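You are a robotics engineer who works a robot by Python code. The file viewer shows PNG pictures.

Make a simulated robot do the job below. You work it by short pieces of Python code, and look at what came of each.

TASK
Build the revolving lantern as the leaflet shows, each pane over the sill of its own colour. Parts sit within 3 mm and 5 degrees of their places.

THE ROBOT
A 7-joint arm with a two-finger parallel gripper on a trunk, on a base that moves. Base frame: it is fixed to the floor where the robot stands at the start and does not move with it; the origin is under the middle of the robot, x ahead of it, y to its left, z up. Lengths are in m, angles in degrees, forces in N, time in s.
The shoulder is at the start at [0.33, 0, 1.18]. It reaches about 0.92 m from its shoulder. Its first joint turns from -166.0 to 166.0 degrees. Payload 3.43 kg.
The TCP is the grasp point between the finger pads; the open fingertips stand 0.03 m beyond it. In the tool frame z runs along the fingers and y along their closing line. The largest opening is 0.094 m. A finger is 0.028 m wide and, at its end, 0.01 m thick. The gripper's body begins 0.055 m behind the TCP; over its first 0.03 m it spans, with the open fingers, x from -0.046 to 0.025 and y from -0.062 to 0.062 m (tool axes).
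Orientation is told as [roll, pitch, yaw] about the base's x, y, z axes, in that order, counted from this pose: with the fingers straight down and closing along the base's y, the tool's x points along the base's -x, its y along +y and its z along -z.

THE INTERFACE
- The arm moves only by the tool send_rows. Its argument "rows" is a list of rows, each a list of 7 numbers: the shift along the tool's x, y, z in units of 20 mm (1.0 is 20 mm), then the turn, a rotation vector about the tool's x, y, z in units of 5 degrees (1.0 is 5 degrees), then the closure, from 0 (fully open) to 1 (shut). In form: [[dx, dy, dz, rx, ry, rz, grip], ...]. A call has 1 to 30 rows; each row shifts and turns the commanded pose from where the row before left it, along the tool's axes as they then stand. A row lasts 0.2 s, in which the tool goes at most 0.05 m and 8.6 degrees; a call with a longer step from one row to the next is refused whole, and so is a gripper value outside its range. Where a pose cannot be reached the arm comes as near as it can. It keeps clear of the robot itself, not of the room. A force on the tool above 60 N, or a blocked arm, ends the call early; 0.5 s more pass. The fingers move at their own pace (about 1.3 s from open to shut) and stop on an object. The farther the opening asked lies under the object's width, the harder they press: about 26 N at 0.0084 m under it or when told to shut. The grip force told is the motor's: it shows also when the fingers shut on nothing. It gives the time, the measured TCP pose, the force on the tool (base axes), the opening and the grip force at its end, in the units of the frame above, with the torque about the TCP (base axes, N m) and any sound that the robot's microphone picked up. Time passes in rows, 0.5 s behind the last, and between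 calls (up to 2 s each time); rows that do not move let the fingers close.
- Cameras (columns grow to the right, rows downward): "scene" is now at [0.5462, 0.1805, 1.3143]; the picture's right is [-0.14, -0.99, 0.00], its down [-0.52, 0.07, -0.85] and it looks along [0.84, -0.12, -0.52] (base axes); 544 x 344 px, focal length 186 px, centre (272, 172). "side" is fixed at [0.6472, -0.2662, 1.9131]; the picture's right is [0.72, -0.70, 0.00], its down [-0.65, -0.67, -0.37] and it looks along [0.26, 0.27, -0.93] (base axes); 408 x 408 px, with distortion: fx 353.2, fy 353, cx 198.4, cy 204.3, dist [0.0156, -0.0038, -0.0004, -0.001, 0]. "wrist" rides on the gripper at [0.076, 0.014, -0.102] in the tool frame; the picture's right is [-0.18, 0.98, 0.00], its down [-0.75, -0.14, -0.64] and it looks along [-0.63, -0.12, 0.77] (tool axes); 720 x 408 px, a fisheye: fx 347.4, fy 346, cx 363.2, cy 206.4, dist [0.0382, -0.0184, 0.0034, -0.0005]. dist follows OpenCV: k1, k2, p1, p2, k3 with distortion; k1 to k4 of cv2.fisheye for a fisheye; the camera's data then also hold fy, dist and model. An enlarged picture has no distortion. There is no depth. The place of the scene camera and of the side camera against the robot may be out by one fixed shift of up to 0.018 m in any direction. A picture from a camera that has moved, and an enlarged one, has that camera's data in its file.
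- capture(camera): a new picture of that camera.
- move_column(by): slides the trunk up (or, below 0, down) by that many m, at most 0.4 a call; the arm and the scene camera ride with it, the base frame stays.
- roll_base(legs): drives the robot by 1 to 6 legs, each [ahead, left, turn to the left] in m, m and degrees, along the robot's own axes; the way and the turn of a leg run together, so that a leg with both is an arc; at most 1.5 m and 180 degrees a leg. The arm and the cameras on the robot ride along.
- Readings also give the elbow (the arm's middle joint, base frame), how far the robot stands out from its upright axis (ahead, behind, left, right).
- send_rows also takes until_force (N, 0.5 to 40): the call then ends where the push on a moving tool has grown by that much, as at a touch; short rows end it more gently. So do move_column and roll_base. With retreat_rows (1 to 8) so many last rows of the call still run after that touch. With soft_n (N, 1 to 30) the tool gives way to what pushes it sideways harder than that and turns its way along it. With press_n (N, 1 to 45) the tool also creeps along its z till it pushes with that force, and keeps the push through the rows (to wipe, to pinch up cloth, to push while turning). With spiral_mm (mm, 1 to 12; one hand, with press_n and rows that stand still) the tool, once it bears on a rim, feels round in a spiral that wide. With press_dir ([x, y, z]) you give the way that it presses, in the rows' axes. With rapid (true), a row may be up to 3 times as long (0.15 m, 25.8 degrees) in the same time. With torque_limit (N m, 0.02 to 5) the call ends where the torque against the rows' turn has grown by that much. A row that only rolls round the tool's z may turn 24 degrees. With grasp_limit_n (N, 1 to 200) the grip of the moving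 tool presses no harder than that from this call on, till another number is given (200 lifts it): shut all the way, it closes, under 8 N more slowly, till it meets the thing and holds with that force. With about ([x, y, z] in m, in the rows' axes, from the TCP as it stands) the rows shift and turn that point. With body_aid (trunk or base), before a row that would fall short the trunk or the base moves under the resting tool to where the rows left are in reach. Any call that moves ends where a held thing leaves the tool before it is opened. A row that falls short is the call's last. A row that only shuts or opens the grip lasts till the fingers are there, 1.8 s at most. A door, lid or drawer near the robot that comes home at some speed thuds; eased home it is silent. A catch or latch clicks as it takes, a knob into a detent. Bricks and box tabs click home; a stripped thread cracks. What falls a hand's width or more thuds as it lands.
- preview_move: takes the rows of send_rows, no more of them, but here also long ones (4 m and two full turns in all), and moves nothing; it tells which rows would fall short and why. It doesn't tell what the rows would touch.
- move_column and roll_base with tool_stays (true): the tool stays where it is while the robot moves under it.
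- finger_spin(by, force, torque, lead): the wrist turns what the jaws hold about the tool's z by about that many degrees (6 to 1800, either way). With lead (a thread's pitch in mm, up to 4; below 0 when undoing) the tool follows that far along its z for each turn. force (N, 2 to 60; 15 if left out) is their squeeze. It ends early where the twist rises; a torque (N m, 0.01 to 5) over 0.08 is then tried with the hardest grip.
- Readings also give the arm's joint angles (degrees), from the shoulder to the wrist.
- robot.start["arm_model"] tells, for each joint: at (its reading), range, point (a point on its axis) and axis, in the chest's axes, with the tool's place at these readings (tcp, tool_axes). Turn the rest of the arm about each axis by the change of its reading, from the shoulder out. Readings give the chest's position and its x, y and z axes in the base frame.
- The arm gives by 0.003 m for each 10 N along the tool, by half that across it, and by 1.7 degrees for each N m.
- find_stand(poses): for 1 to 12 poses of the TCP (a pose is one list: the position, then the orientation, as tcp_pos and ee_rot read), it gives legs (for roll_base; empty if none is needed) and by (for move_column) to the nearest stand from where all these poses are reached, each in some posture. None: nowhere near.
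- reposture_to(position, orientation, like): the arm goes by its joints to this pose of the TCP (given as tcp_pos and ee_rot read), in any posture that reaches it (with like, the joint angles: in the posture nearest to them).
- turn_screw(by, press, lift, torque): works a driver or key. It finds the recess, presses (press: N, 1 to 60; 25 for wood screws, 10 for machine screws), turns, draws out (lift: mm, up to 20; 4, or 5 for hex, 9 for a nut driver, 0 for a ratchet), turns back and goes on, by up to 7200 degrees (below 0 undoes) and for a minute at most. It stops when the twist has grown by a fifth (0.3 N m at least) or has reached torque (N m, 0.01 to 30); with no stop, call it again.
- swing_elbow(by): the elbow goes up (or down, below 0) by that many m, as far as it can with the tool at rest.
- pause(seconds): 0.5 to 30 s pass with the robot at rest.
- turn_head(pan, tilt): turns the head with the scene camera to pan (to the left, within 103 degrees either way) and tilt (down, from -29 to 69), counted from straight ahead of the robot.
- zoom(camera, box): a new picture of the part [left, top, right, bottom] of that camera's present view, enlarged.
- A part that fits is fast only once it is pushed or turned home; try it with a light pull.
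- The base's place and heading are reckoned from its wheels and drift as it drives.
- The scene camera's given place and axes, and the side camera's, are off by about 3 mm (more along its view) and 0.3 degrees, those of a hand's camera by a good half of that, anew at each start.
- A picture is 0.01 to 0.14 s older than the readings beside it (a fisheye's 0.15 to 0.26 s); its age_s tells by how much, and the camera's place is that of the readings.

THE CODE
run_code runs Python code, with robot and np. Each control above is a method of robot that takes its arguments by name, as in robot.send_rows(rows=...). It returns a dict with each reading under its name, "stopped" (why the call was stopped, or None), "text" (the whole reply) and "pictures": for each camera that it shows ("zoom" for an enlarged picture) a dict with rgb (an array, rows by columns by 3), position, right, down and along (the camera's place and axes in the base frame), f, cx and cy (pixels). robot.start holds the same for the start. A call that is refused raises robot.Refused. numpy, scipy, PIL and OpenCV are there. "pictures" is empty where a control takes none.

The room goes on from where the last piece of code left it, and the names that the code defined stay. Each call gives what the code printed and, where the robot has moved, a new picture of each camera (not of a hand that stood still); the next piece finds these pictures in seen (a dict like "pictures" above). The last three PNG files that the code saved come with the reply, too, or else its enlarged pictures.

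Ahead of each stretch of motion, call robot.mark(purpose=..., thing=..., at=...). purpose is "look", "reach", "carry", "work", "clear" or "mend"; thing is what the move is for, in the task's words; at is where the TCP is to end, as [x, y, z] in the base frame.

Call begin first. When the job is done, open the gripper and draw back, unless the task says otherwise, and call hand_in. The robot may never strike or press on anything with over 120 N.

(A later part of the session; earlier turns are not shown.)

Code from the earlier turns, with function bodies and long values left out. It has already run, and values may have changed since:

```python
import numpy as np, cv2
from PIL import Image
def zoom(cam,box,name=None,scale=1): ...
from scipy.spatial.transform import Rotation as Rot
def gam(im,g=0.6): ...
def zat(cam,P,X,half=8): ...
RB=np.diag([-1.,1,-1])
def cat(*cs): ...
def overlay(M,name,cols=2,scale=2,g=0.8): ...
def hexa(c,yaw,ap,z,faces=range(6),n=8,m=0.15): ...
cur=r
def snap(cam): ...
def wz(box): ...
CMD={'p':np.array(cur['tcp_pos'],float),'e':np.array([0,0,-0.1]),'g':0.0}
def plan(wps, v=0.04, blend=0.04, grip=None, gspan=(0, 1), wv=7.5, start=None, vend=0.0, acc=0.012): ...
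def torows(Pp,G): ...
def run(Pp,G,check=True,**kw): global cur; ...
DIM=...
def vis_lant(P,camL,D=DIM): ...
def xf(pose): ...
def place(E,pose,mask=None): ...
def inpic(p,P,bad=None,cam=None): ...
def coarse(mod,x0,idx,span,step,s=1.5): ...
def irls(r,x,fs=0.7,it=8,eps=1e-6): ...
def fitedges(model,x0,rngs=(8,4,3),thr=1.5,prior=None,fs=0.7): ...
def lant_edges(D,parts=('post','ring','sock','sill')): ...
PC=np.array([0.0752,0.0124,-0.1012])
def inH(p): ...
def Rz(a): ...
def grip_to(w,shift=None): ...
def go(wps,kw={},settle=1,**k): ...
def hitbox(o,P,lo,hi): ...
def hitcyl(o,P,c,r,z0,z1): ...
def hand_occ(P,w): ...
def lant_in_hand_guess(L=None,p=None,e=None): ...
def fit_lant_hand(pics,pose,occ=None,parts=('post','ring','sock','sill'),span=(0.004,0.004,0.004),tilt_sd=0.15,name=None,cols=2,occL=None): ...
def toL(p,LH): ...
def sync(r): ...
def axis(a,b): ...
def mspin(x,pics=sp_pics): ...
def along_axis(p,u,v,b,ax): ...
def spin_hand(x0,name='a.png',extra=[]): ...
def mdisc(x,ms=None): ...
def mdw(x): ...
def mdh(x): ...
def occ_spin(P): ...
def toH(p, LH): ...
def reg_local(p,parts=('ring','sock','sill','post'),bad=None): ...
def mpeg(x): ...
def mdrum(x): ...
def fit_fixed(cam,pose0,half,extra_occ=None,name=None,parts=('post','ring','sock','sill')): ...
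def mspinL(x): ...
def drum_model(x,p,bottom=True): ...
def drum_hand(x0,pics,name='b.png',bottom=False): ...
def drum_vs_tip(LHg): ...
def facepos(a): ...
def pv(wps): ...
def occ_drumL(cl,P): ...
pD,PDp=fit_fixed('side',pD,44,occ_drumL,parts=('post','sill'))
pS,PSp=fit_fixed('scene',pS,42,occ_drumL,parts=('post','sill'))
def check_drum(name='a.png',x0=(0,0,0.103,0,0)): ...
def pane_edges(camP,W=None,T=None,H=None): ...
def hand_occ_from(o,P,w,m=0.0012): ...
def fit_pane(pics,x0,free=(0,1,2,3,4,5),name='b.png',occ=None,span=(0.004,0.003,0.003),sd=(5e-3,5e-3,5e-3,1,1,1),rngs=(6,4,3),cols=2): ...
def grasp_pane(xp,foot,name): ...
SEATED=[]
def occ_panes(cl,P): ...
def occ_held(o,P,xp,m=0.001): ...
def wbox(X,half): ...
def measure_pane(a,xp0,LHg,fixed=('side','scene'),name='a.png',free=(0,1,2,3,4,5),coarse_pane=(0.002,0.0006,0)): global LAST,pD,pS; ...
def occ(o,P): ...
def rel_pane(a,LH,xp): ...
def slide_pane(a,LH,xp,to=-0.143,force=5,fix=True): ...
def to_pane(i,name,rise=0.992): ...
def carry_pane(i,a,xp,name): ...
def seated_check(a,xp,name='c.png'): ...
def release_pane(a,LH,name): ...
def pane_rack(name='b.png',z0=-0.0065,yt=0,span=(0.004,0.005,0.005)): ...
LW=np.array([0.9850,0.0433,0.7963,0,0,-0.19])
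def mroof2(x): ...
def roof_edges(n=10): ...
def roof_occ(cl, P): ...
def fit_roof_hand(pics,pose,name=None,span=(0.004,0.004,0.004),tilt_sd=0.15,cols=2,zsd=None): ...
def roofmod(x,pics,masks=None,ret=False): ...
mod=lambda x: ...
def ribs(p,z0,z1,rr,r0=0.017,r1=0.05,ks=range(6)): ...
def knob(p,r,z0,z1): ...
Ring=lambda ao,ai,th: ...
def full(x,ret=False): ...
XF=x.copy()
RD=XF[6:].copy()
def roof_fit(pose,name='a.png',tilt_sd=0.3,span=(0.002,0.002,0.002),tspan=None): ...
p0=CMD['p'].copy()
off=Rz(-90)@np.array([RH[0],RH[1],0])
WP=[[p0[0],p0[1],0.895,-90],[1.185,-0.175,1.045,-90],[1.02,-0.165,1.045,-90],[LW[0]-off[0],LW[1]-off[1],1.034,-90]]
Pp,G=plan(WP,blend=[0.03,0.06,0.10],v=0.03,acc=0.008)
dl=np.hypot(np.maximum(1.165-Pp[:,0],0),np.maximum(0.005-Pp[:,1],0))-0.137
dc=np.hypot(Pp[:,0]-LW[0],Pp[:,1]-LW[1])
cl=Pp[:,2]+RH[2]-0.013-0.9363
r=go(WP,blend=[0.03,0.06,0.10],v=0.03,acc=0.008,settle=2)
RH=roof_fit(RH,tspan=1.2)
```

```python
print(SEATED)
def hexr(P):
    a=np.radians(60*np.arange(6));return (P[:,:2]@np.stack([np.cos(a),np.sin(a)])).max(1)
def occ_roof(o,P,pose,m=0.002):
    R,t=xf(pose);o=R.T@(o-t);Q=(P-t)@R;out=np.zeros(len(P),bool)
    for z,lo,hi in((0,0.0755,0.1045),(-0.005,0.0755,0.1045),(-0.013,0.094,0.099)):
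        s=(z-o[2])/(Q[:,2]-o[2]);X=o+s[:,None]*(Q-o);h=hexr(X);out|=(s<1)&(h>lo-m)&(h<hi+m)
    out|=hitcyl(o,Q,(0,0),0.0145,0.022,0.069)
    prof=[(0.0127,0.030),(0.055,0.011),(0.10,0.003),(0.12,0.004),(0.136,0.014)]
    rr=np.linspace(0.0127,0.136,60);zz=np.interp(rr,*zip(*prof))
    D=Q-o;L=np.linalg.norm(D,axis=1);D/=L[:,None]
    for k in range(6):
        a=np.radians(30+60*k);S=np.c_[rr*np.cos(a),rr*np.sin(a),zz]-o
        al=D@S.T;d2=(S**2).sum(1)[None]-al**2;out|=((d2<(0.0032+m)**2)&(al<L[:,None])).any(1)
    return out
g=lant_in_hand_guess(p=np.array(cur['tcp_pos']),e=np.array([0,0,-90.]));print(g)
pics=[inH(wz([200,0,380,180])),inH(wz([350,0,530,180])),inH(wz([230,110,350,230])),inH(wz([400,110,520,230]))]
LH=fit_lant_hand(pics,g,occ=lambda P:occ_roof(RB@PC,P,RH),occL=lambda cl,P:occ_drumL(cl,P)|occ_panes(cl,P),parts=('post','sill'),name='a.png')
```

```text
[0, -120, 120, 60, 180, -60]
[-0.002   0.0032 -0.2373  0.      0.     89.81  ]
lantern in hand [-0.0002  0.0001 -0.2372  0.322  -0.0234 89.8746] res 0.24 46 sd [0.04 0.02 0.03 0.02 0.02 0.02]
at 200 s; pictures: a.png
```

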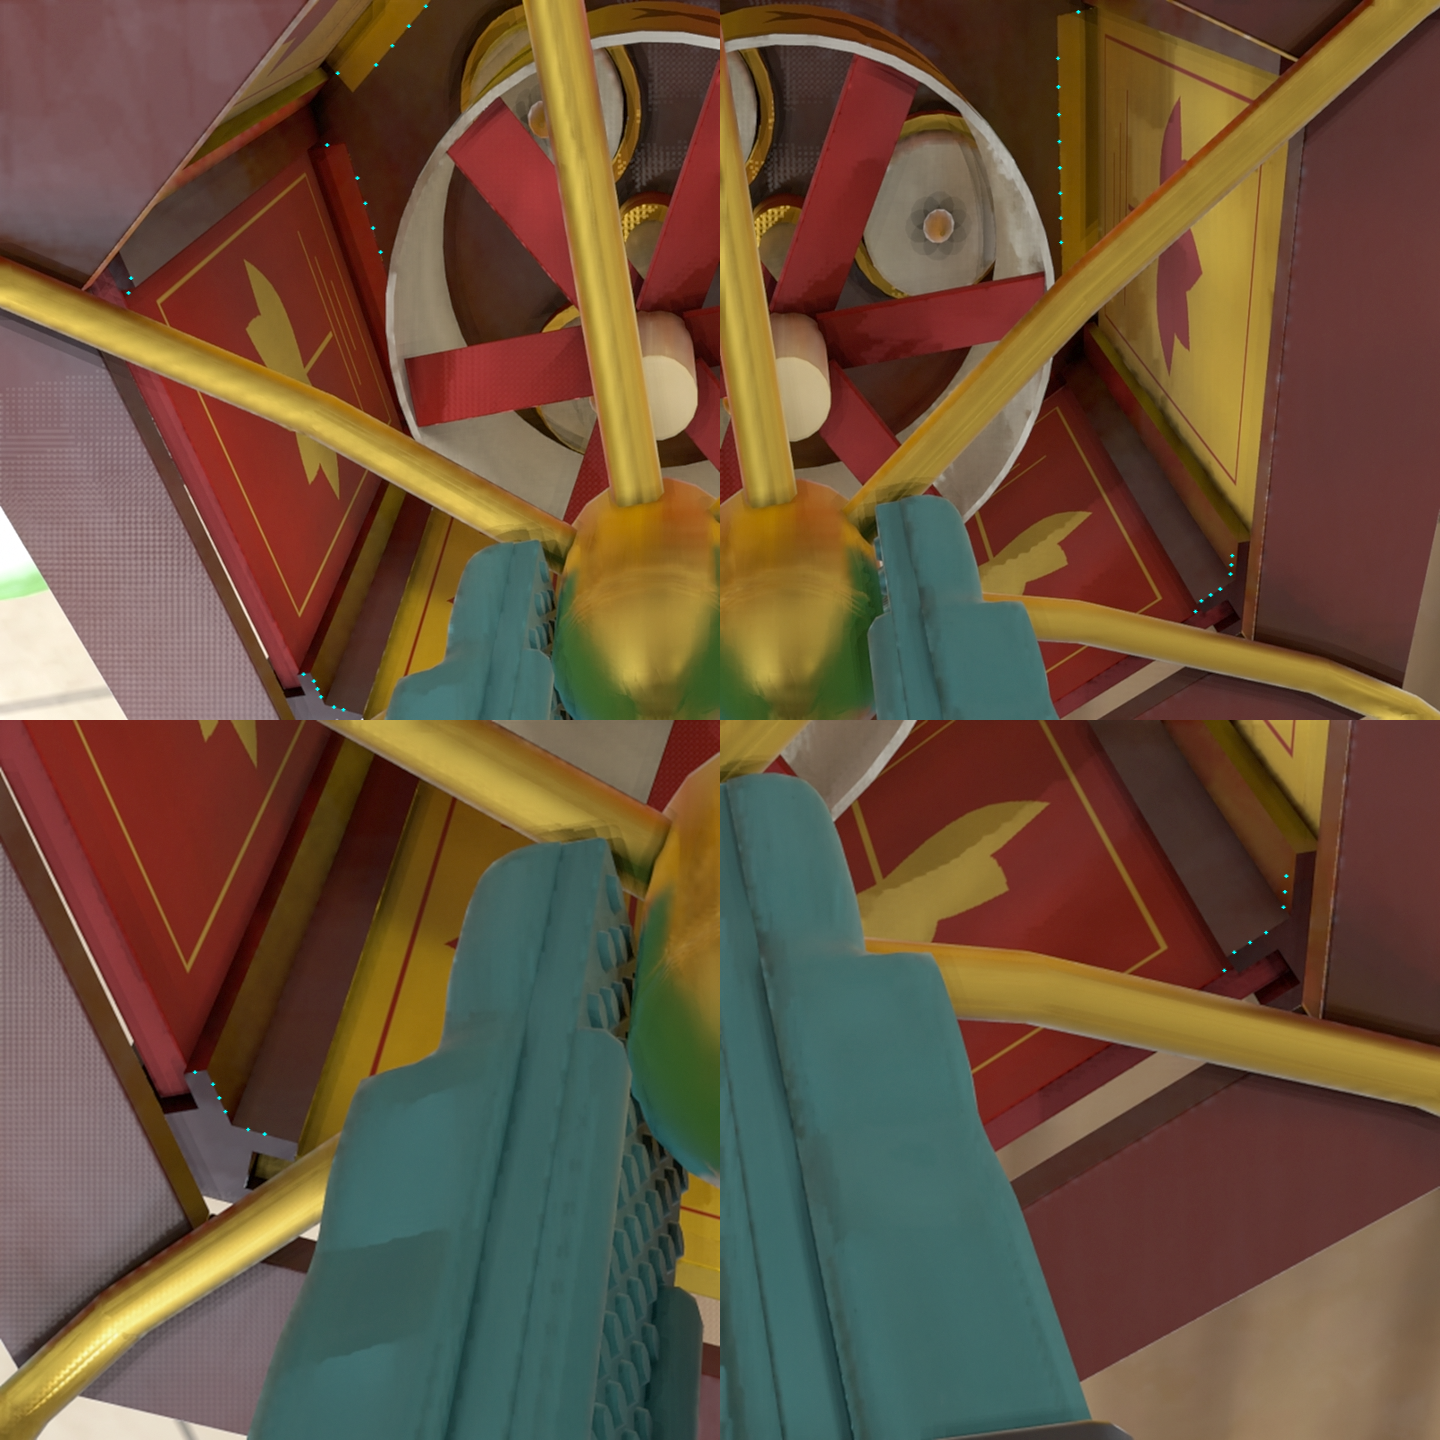

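```python
def rel(RH,LH):
    Rr,tr=xf(RH);Rl,tl=xf(LH);return np.r_[Rl.T@(tr-tl),Rot.from_matrix(Rl.T@Rr).as_euler('xyz',degrees=True)]
RL=rel(RH,LH);print('roof in lantern by wrist',RL)
Dp=snap('side');Sp=snap('scene')
d1=zat('side',Dp,pD[:3]+[0,0,0.10],44);s1=zat('scene',Sp,pS[:3]+[0,0,0.10],46)
dL=toL(d1,pD);sL=toL(s1,pS)
E=lant_edges(DIM,('post','sill'))
def vmask(p):
    cl=p['position'];return vis_lant(E[0],cl)&~occ_roof(cl,E[0],RL,0.001)&~occ_drumL(cl,E[0])&~occ_panes(cl,E[0])
Er=cat(hexa((0,0),0,0.1045,0),hexa((0,0),0,0.0762,0))
M=[]
for p in(dL,sL):
    m=vmask(p);M+=[(p,E[0][m],E[1][m]),(p,*place(Er,RL))]
overlay(M[:2],'a.png',scale=2.5,cols=1);overlay(M[2:],'b.png',scale=2.5,cols=1)
```

```text
roof in lantern by wrist [-0.0001  0.0014  0.1696 -0.6052  0.4826  0.0568]
at 200 s; pictures: a.png, b.png
```

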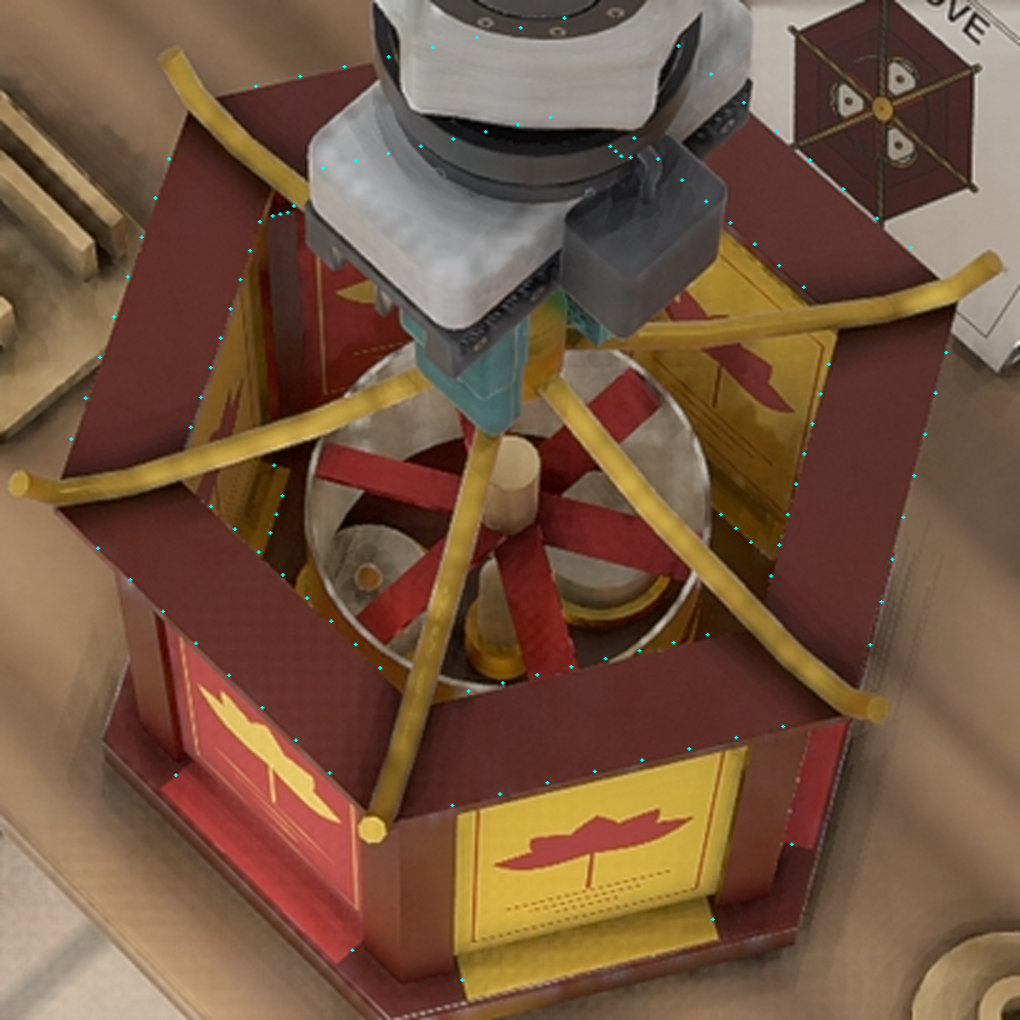

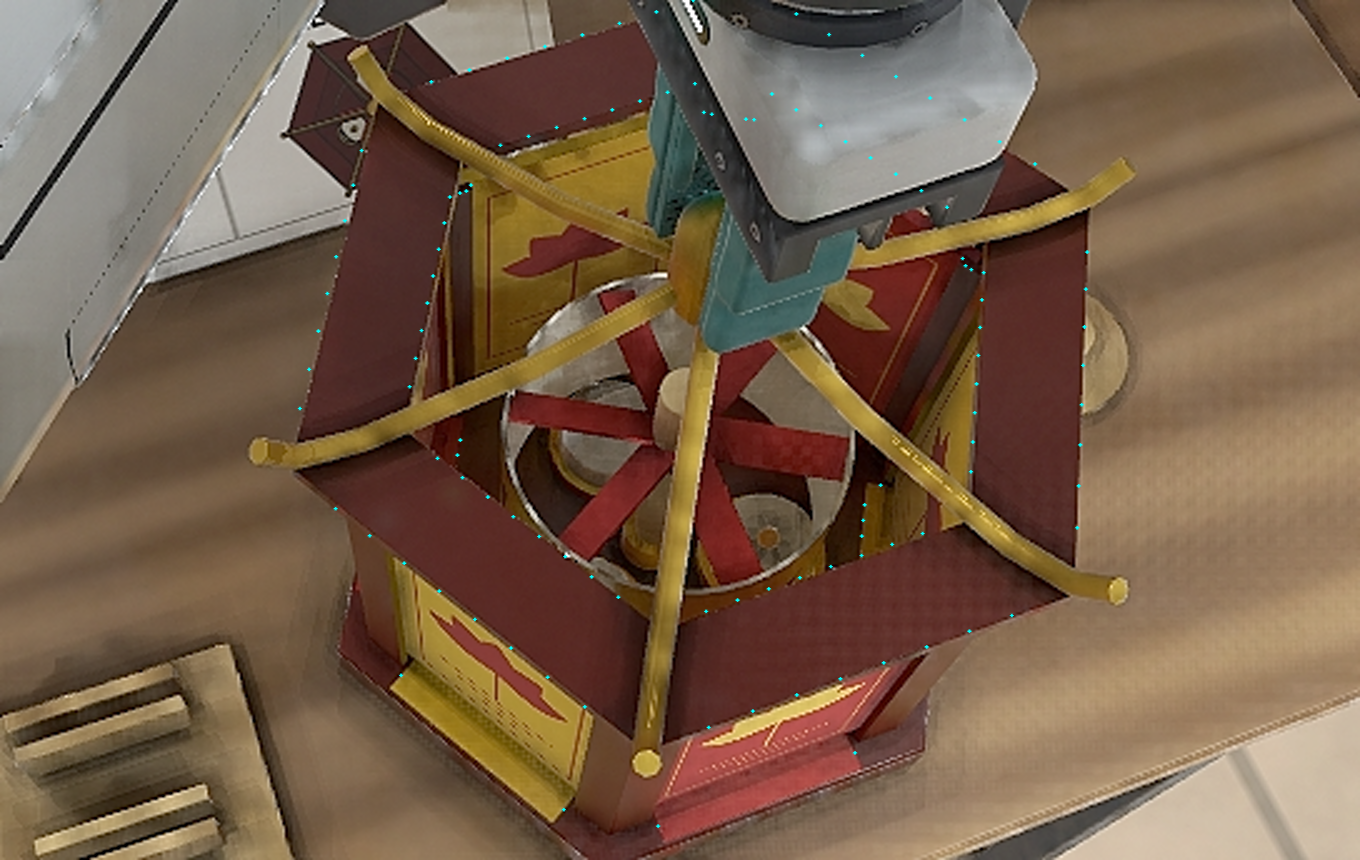

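```python
def handmask(o,P):
    # P, o in the lantern's frame -> hand frame
    R,t=xf(LH);oh=R@o+t;Ph=P@R.T+t
    return hitbox(oh,Ph,[-0.05,-0.062,0.045],[0.05,0.062,0.35])|hitbox(oh,Ph,[-0.105,-0.02,0.08],[0,0.045,0.14])|hitbox(oh,Ph,[-0.018,-0.032,-0.035],[0.018,0.032,0.06])
def ringE(p,pose,ao=0.1045,ai=0.0762):
    # top edges that are silhouettes for this camera
    R,t=xf(pose);c=R.T@(p['position']-t);a=np.radians(60*np.arange(6));d=c[0]*np.cos(a)+c[1]*np.sin(a)
    out=[]
    for k in range(6):
        out.append(hexa((0,0),0,ao,0 if d[k]<ao else -0.005,[k]))
        if d[k]>ai-0.02: out.append(hexa((0,0),0,ai,0,[k]))
    return cat(*out)
def fixed_rel(RL,dL,sL,hand=True,name='a.png'):
    cams=(dL,sL);Es=[];Ls=[]
    for p in cams:
        Er=ringE(p,RL);P=place(Er,RL)[0];m=inpic(p,P)
        if hand: m&=~handmask(p['position'],P)
        Es.append((Er[0][m],Er[1][m]))
        cl=p['position'];m=vis_lant(E[0],cl)&~occ_roof(cl,E[0],RL,0.001)&~occ_drumL(cl,E[0])&~occ_panes(cl,E[0])
        if hand: m&=~handmask(cl,E[0])
        Ls.append((E[0][m],E[1][m]))
    def mod(x):
        M=[]
        for i,p in enumerate(cams):
            sh=np.r_[x[6+2*i:8+2*i],0];P,Tn=place(Es[i],x[:6]);M+=[(p,P+sh,Tn),(p,Ls[i][0]+sh,Ls[i][1])]
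        return M
    x0=np.r_[RL,0,0,0,0]
    x,e,n=fitedges(mod,x0,rngs=(2.5,2,1.5),prior=lambda x:np.r_[(x[3:5]-RL[3:5])/0.3,x[6:]/0.0005,(x[2]-RL[2])/0.001])
    print('roof in lantern by fixed cams',x,e,n,np.round(irls.sd*[1e3,1e3,1e3,1,1,1,1e3,1e3,1e3,1e3],2))
    if name: overlay(mod(x),name,scale=1.5)
    return x[:6]
RLf=fixed_rel(RL,dL,sL)
LH2=fit_lant_hand(pics,np.r_[LH[:3],0.1,0,LH[5]],occ=lambda P:occ_roof(RB@PC,P,RH,0.0005),occL=lambda cl,P:occ_drumL(cl,P)|occ_panes(cl,P),parts=('post','sill'),span=None)
print(rel(RH,LH2))
```

```text
roof in lantern by fixed cams [ 0.0002  0.0006  0.1675 -0.4113  0.4222  0.056   0.      0.0007  0.0001 -0.0004] 0.37 135 [0.15 0.17 0.34 0.14 0.14 0.11 0.13 0.19 0.14 0.17]
lantern in hand [-0.0002  0.0001 -0.2364 -0.0412  0.2247 89.945 ] res 0.18 50 sd [0.03 0.02 0.02 0.02 0.02 0.02]
[-0.0009  0.0003  0.1689 -0.242   0.2342 -0.0108]
at 200 s; pictures: a.png
```

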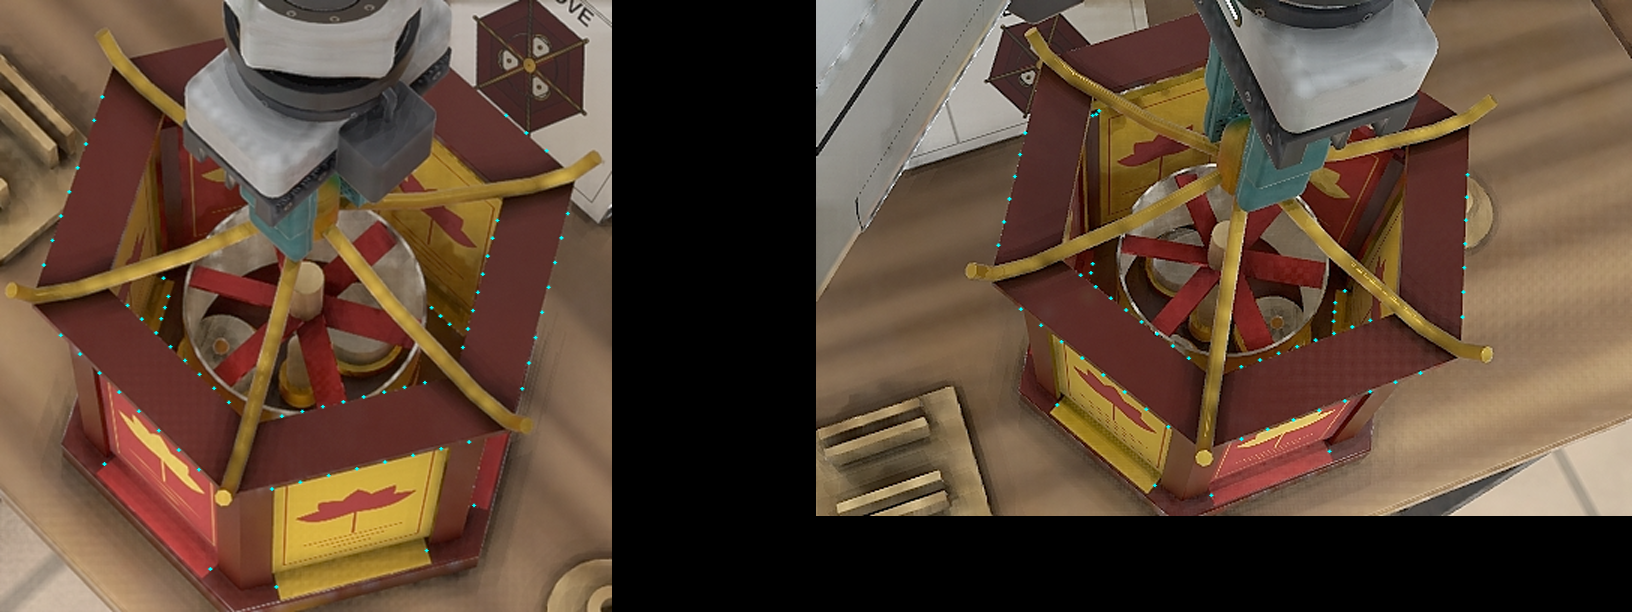

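```python
q0=np.r_[CMD['p'],CMD['e']];z_h=cur['tcp_pos'][2]
dz=np.cumsum([0.002,0.004,0.004,0.003,0.002,0.002,0.002,0.002,0.002,0.0015,0.0015,0.001])
f=np.clip(dz/0.008,0,1)
Pp=np.array([q0+np.r_[0.0003*a,-0.0007*a,-d,0,0,0] for a,d in zip(f,dz)]);Pp=np.vstack([Pp,Pp[-1:]])
robot.mark(purpose='carry',thing='roof',at=[float(q0[0]),float(q0[1]),float(q0[2]-0.0235)])
r=run(Pp,np.ones(len(Pp)),until_force=4)
print(r['text']);print('sank',z_h-r['tcp_pos'][2])
RH2=roof_fit(RH,tspan=0.8)
```

```text
stop: None | t 202.9 tcp [0.9835, 0.0404, 1.01] [0.2, 0.2, -90.0] F [0.0, -1.4, 0.4] M [0.09, 0.01, 0.0] w 0.0248 gf 25.9
   q [-66.4, 71.4, 91.6, 115.6, -72.2, -96.5, 41.6] elbow [0.7868, 0.3072, 1.1896] chest [0.6106, -0.0006, 1.3089] base [0.2822, -0.0021, 0.1]
   > joints allow a turn about the tool's z of: [130.0, -220.0]
   rows 13 err mm [-2.1 -1.3  3. ]
clock: 202.9
tcp_pos: [0.9835, 0.0404, 1.01]
ee_rot: [0.2, 0.2, -90.0]
contact_force: [0.0, -1.4, 0.4]
moment: [0.09, 0.01, 0.0]
grip_width: 0.0248
grip_force: 25.9
joint angles: [-66.4, 71.4, 91.6, 115.6, -72.2, -96.5, 41.6]
elbow: [0.7868, 0.3072, 1.1896]
joints allow a turn about the tool's z of: [130.0, -220.0]
trunk travel left (down, up): [-0.505, 0.105]
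robot x, y, heading: [0.2822, -0.0021, 0.1]
stands out: [0.799, 0.45, 0.388, 0.29]
chest position: [0.6106, -0.0006, 1.3089]
chest axes: [[1.0, -0.0023, -0.0001], [0.0023, 1.0, -0.0001], [0.0001, 0.0001, 1.0]]
head pan, tilt: [-20.0, 65.9]
sank 0.023600000000000065
roof in hand [-0.0011 -0.0003 -0.0674 -0.2058  0.1744 90.2283] res 0.52 110 sd [0.04 0.04 0.06 0.07 0.05 0.06]
at 203 s; pictures: scene, wrist, side, a.png
```

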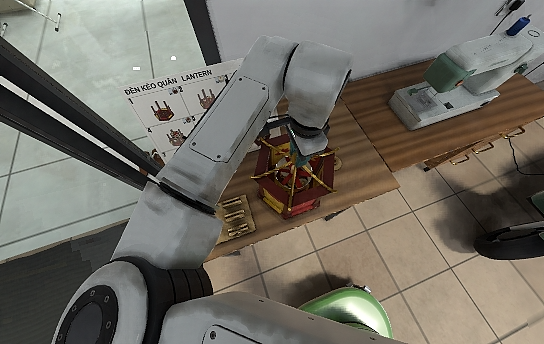

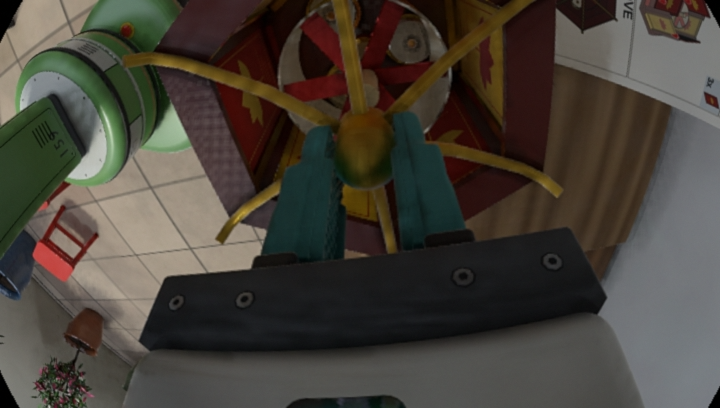

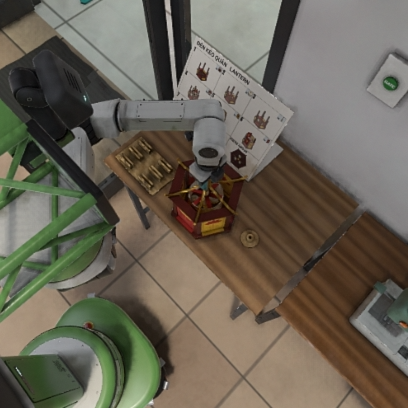

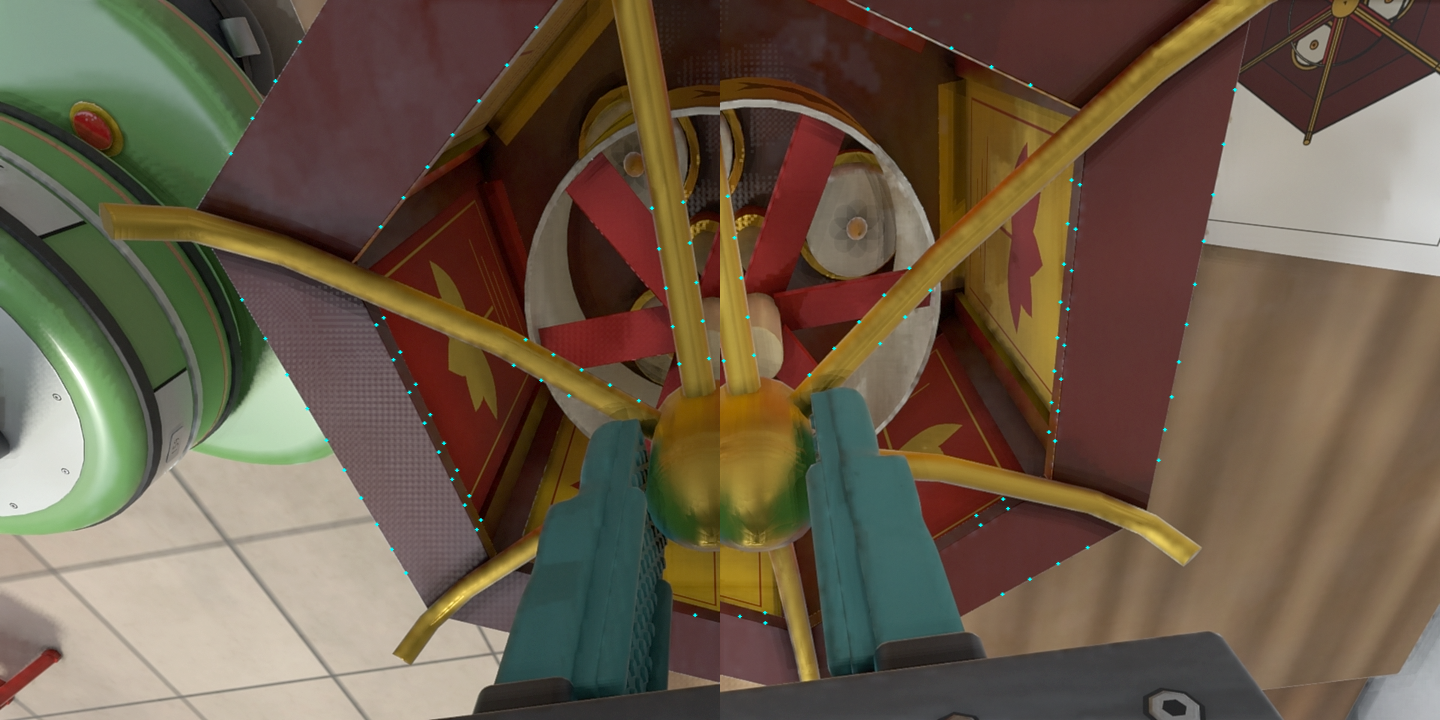

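```python
RH=RH2
def lant_inner(pose,name='a.png'):
    pics=[inH(wz([200,0,380,180])),inH(wz([350,0,530,180]))]
    return fit_lant_hand(pics,pose,occ=lambda P:occ_roof(RB@PC,P,RH,0.001),occL=lambda cl,P:occ_drumL(cl,P)|occ_panes(cl,P),parts=('post','sill'),name=name,span=(0.002,0.002,0.004),tilt_sd=0.05)
LHn=lant_inner(np.r_[-0.0008,0,-0.2125,0,0.1,89.9]);print(rel(RH,LHn))
LH=LHn
Dp=snap('side');Sp=snap('scene')
d1=zat('side',Dp,pD[:3]+[0,0,0.09],44);s1=zat('scene',Sp,pS[:3]+[0,0,0.09],46)
dL=toL(d1,pD);sL=toL(s1,pS)
RLf=fixed_rel(np.array([0,0,0.145,0,0,0.]),dL,sL,name='b.png')
print(cur['contact_force'])
```

```text
lantern in hand [-0.0012 -0.0004 -0.2117  0.001   0.1014 90.041 ] res 0.13 20 sd [0.03 0.02 0.1  0.01 0.01 0.03]
[-0.0001 -0.0001  0.1444 -0.2071  0.073   0.1873]
roof in lantern by fixed cams [ 0.0004  0.0001  0.1447 -0.1259 -0.0443 -0.0834  0.0001  0.0003  0.0004 -0.0003] 0.37 137 [0.15 0.13 0.33 0.14 0.14 0.11 0.14 0.15 0.16 0.15]
[0.0, -1.4, 0.4]
at 203 s; pictures: a.png, b.png
```

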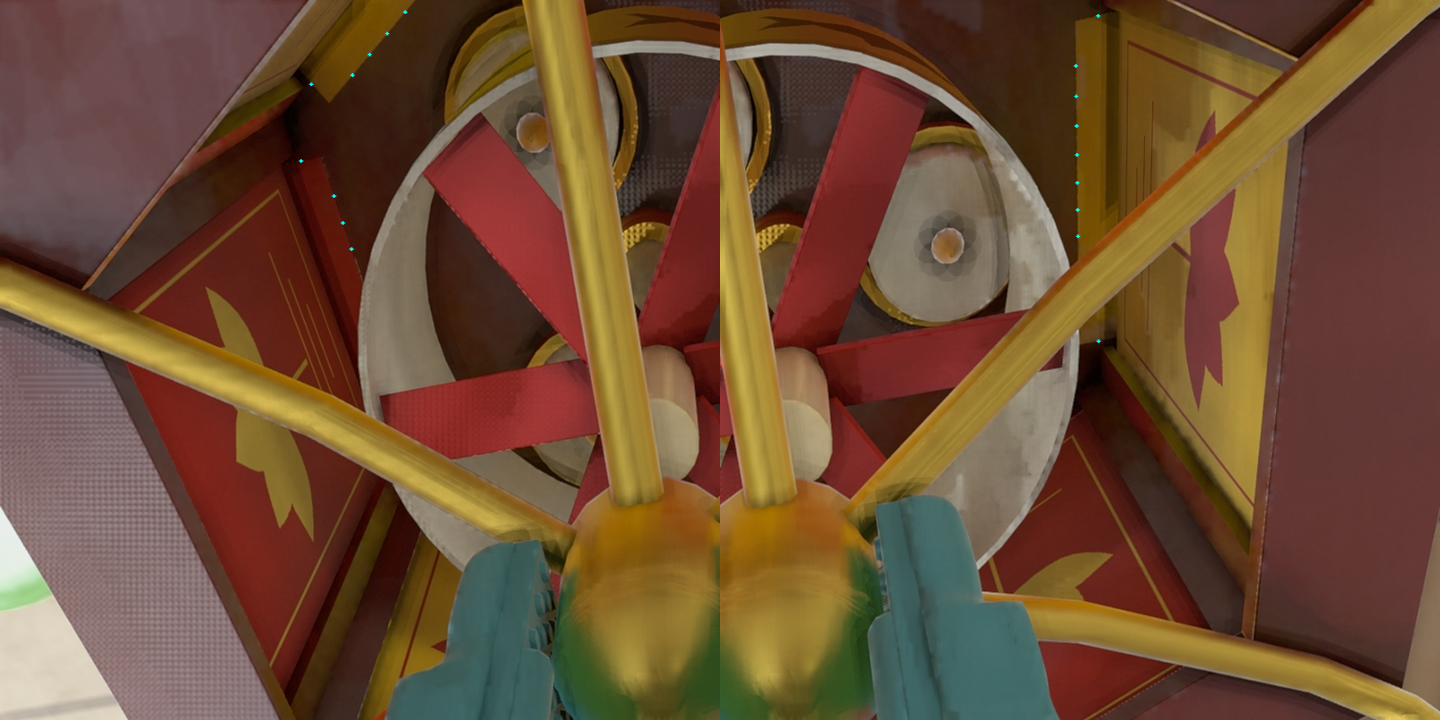

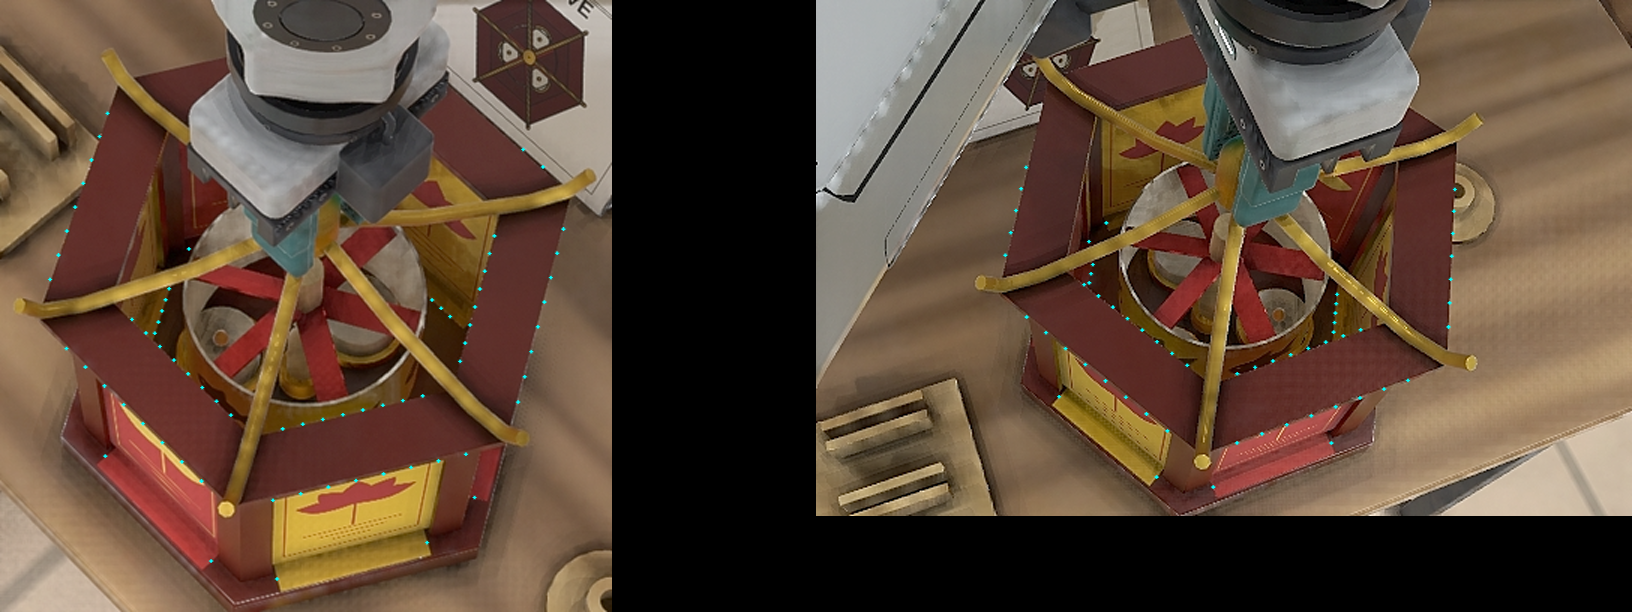

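```python
q0=np.r_[CMD['p'],CMD['e']];z1=cur['tcp_pos'][2]
Pp=np.array([q0+np.r_[0,0,-d,0,0,0] for d in(0.001,0.002,0.003,0.0035,0.0035,0.0035)])
robot.mark(purpose='work',thing='roof',at=[float(q0[0]),float(q0[1]),float(q0[2]-0.002)])
r=run(Pp,np.ones(len(Pp)),until_force=5)
print(r['text']);print('sank',z1-r['tcp_pos'][2])
RH=roof_fit(RH,span=None)
LHn=lant_inner(LH,name=None);print(rel(RH,LHn));LH=LHn
```

```text
stop: stopped in row 3: the force on the tool changed by as much as was asked; the commanded pose now lies on the row's line, as far along as the tool got | t 204.1 tcp [0.9838, 0.0407, 1.0101] [0.2, 0.2, -90.0] F [-1.2, 1.0, -1.8] M [-0.03, -0.02, -0.03] w 0.0248 gf 26.4
   q [-66.4, 71.4, 91.6, 115.6, -72.1, -96.6, 41.6] elbow [0.7868, 0.3072, 1.1896] chest [0.6108, -0.0005, 1.3088] base [0.2823, -0.002, 0.1]
   > joints allow a turn about the tool's z of: [130.0, -220.0]
   > stopped in row 3: the force on the tool changed by as much as was asked; the commanded pose now lies on the row's line, as far along as the tool got
   rows 6 err mm [-1.8 -1.   6.6]
clock: 204.1
tcp_pos: [0.9838, 0.0407, 1.0101]
ee_rot: [0.2, 0.2, -90.0]
contact_force: [-1.2, 1.0, -1.8]
moment: [-0.03, -0.02, -0.03]
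grip_width: 0.0248
grip_force: 26.4
joint angles: [-66.4, 71.4, 91.6, 115.6, -72.1, -96.6, 41.6]
elbow: [0.7868, 0.3072, 1.1896]
joints allow a turn about the tool's z of: [130.0, -220.0]
trunk travel left (down, up): [-0.504, 0.106]
robot x, y, heading: [0.2823, -0.002, 0.1]
stands out: [0.799, 0.45, 0.388, 0.29]
chest position: [0.6108, -0.0005, 1.3088]
chest axes: [[1.0, -0.0021, -0.0002], [0.0021, 1.0, -0.0001], [0.0002, 0.0001, 1.0]]
head pan, tilt: [-20.0, 65.9]
stopped in row 3: the force on the tool changed by as much as was asked; the commanded pose now lies on the row's line, as far along as the tool got
sank -9.999999999998899e-05
roof in hand [-0.0011 -0.0003 -0.0674 -0.2074  0.1709 90.1591] res 0.55 109 sd [0.04 0.04 0.06 0.08 0.05 0.06]
lantern in hand [-0.0007 -0.0007 -0.212   0.0012  0.1021 90.0198] res 0.11 20 sd [0.03 0.02 0.1  0.01 0.01 0.03]
[ 0.0001  0.0004  0.1446 -0.2088  0.0688  0.1393]
at 204 s; pictures: scene, wrist, side, a.png
```

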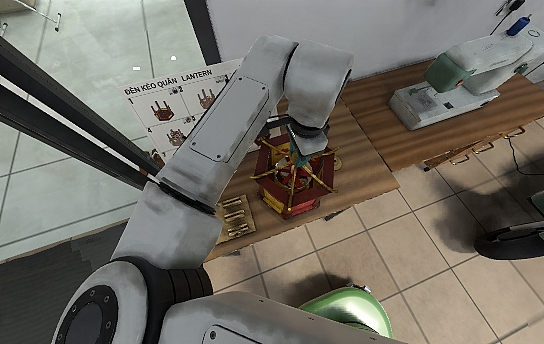

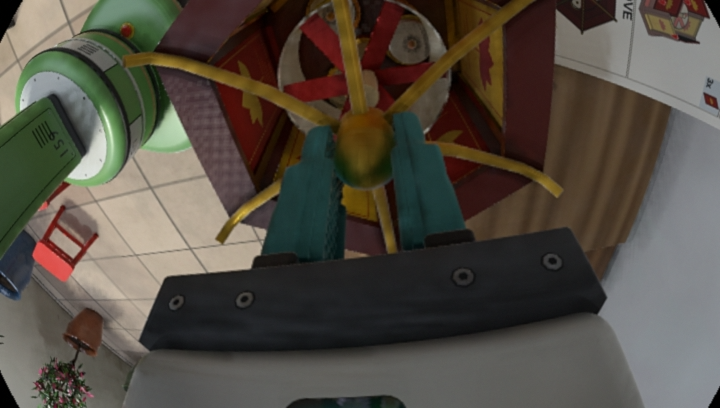

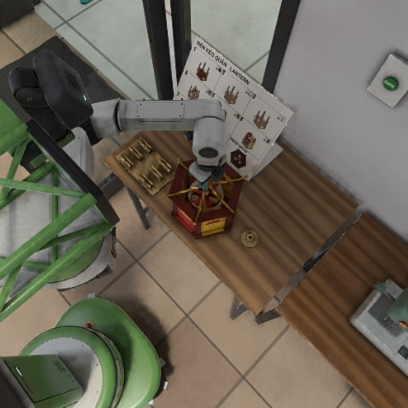

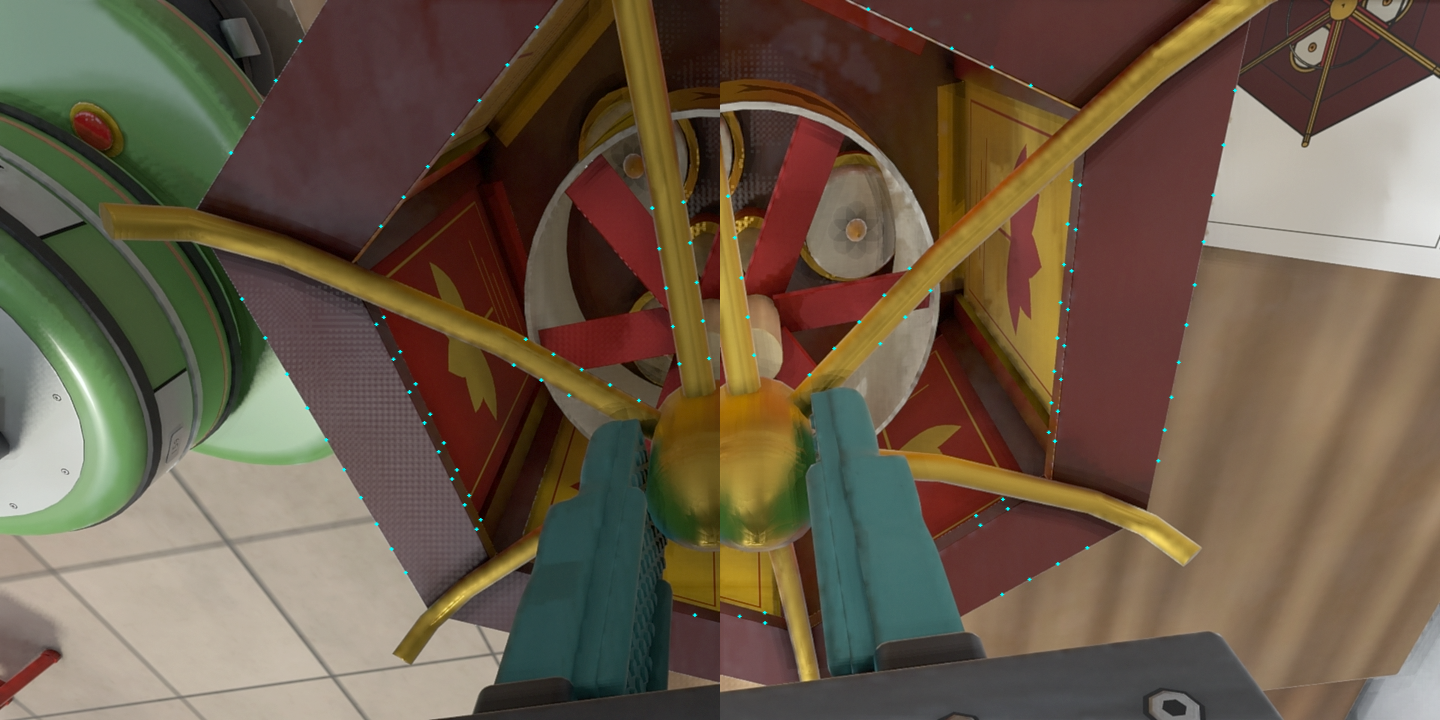

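```python
p0=CMD['p'].copy();e0=CMD['e'].copy();print(CMD)
end=[0.95,-0.17,1.10]
Pp,G=plan([[p0[0],p0[1],1.10,*e0],[*end,0,0,-90]],blend=0.04,v=0.035)
t=robot.preview_move(rows=torows(Pp,G))['text'];print(t[:300]);print(Pp[:,:3])
assert 'every row is in reach' in t
robot.mark(purpose='clear',thing='roof',at=end)
r=grip_to(0.045)
r=go([[p0[0],p0[1],1.10,*e0],[*end,0,0,-90]],blend=0.04,v=0.035,grip=0.0,gspan=(0.05,0.7),settle=1)
print(r['text'])
```

```text
{'p': array([0.9838, 0.0407, 1.0101]), 'e': array([  0.,   0., -90.]), 'g': 1.0}
every row is in reach
[[ 0.9838  0.0407  1.0178]
 [ 0.9838  0.0407  1.0366]
 [ 0.9838  0.0404  1.0664]
 [ 0.9814  0.026   1.0938]
 [ 0.9765 -0.0047  1.1   ]
 [ 0.9714 -0.0366  1.1   ]
 [ 0.9663 -0.0684  1.1   ]
 [ 0.9612 -0.1002  1.1   ]
 [ 0.9563 -0.1307  1.1   ]
 [ 0.9528 -0.1525  1.1   ]
 [ 0.9507 -0.1656  1.1   ]
 [ 0.95   -0.17    1.1   ]]
stop: None | t 204.8 tcp [0.984, 0.0408, 1.0098] [0.2, 0.2, -90.0] F [-0.1, -0.3, -0.6] M [-0.01, -0.02, -0.01] w 0.0448 gf 0.1
   q [-66.4, 71.3, 91.6, 115.5, -72.1, -96.6, 41.7] elbow [0.7868, 0.3053, 1.1898] chest [0.6107, -0.0005, 1.3088] base [0.2822, -0.002, 0.1]
   > mean force: [0.02, 0.07, -0.14]
   > joints allow a turn about the tool's z of: [130.0, -220.0]
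   rows 1 err mm [ 0.2  0.1 -0.3]
stop: None | t 207.6 tcp [0.9505, -0.1719, 1.0986] [0.1, 0.3, -89.9] F [0.2, -0.5, 0.2] M [-0.01, -0.02, 0.0] w 0.094 gf 0.0
   q [-31.0, 82.0, 85.1, 116.2, -84.8, -98.1, 5.3] elbow [0.9468, 0.1546, 1.2616] chest [0.6119, -0.0007, 1.3107] base [0.2822, -0.002, 0.1]
   > joints allow a turn about the tool's z of: [160.0, -180.0]
   rows 13 err mm [ 0.5 -1.9 -1.4]
clock: 207.6
tcp_pos: [0.9505, -0.1719, 1.0986]
ee_rot: [0.1, 0.3, -89.9]
contact_force: [0.2, -0.5, 0.2]
moment: [-0.01, -0.02, 0.0]
grip_width: 0.094
grip_force: 0.0
joint angles: [-31.0, 82.0, 85.1, 116.2, -84.8, -98.1, 5.3]
elbow: [0.9468, 0.1546, 1.2616]
joints allow a turn about the tool's z of: [160.0, -180.0]
trunk travel left (down, up): [-0.504, 0.106]
robot x, y, heading: [0.2822, -0.002, 0.1]
stands out: [0.774, 0.45, 0.29, 0.29]
chest position: [0.6119, -0.0007, 1.3107]
chest axes: [[1.0, -0.0022, -0.0002], [0.0022, 1.0, 0.0], [0.0002, 0.0, 1.0]]
head pan, tilt: [-20.0, 65.9]
at 208 s; pictures: scene, wrist, side
```

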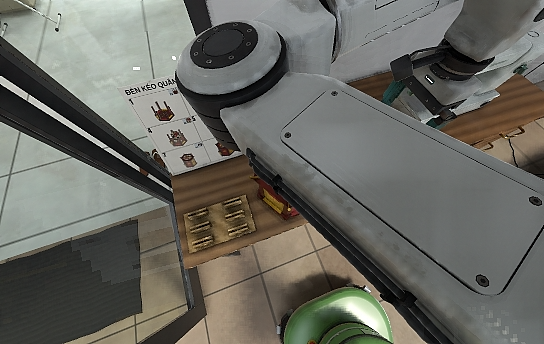

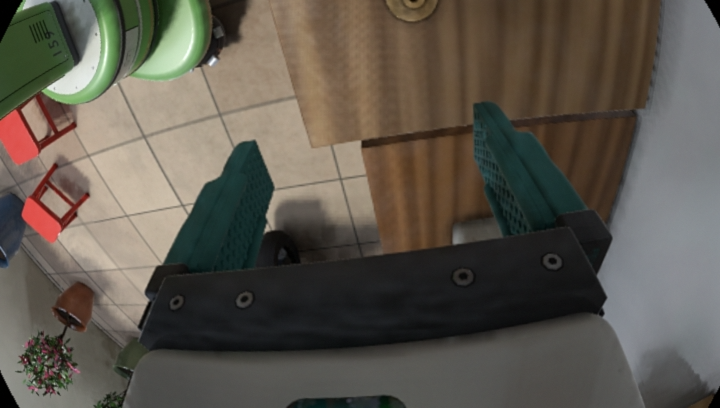

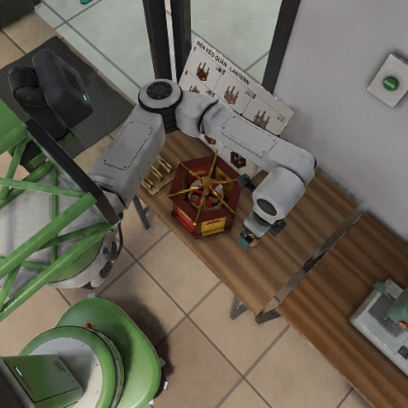

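```python
Dp=snap('side')
d1=zat('side',Dp,pD[:3]+[0,0,0.09],44);dL=toL(d1,pD)
RL=np.array([0,0,0.1445,0,0,0.])
Er=ringE(dL,RL);cl=dL['position']
m=vis_lant(E[0],cl)&~occ_roof(cl,E[0],RL,0.001)&~occ_drumL(cl,E[0])&~occ_panes(cl,E[0])
def mod(x):
    sh=np.r_[x[6:8],0];P,Tn=place(Er,x[:6]);return [(dL,P+sh,Tn),(dL,E[0][m]+sh,E[1][m])]
x,e,n=fitedges(mod,np.r_[RL,0,0],rngs=(2.5,2,1.5),prior=lambda x:np.r_[x[3:5]/0.5,x[6:]/0.001,(x[2]-0.1445)/0.0005]);print('roof',x,e,n)
overlay(mod(x),'a.png',scale=2.5,cols=1)
d2=toL(zat('side',Dp,pD[:3]+[0,0,0.1],22),pD)
def dm(x):
    P,Tn=drum_model(x,d2,False);return P,Tn
xd=np.array([0,0,0.103,0,0.]);v=~occ_roof(d2['position'],dm(xd)[0],RL,0.001)
md=lambda x:[(d2,dm(x)[0][v],dm(x)[1][v])]
xd,e,n=fitedges(md,xd,rngs=(3,2,1.5),prior=lambda x:np.r_[(x[2]-0.103)/0.0005,x[3:5]/1.0]);print('drum',xd,e,n)
overlay(md(xd),'b.png',scale=2,cols=1)
Image.fromarray(gam(zoom('side',[110,60,370,320])['rgb'],0.85)).resize((1000,1000),Image.LANCZOS).save('c.png')
```

```text
roof [ 0.0008  0.0007  0.1443 -0.8625 -0.1455 -0.2736 -0.     -0.    ] 0.29 91
drum [-0.0008  0.0001  0.1052 -0.4503 -0.1117] 0.24 135
at 208 s; pictures: a.png, b.png, c.png
```

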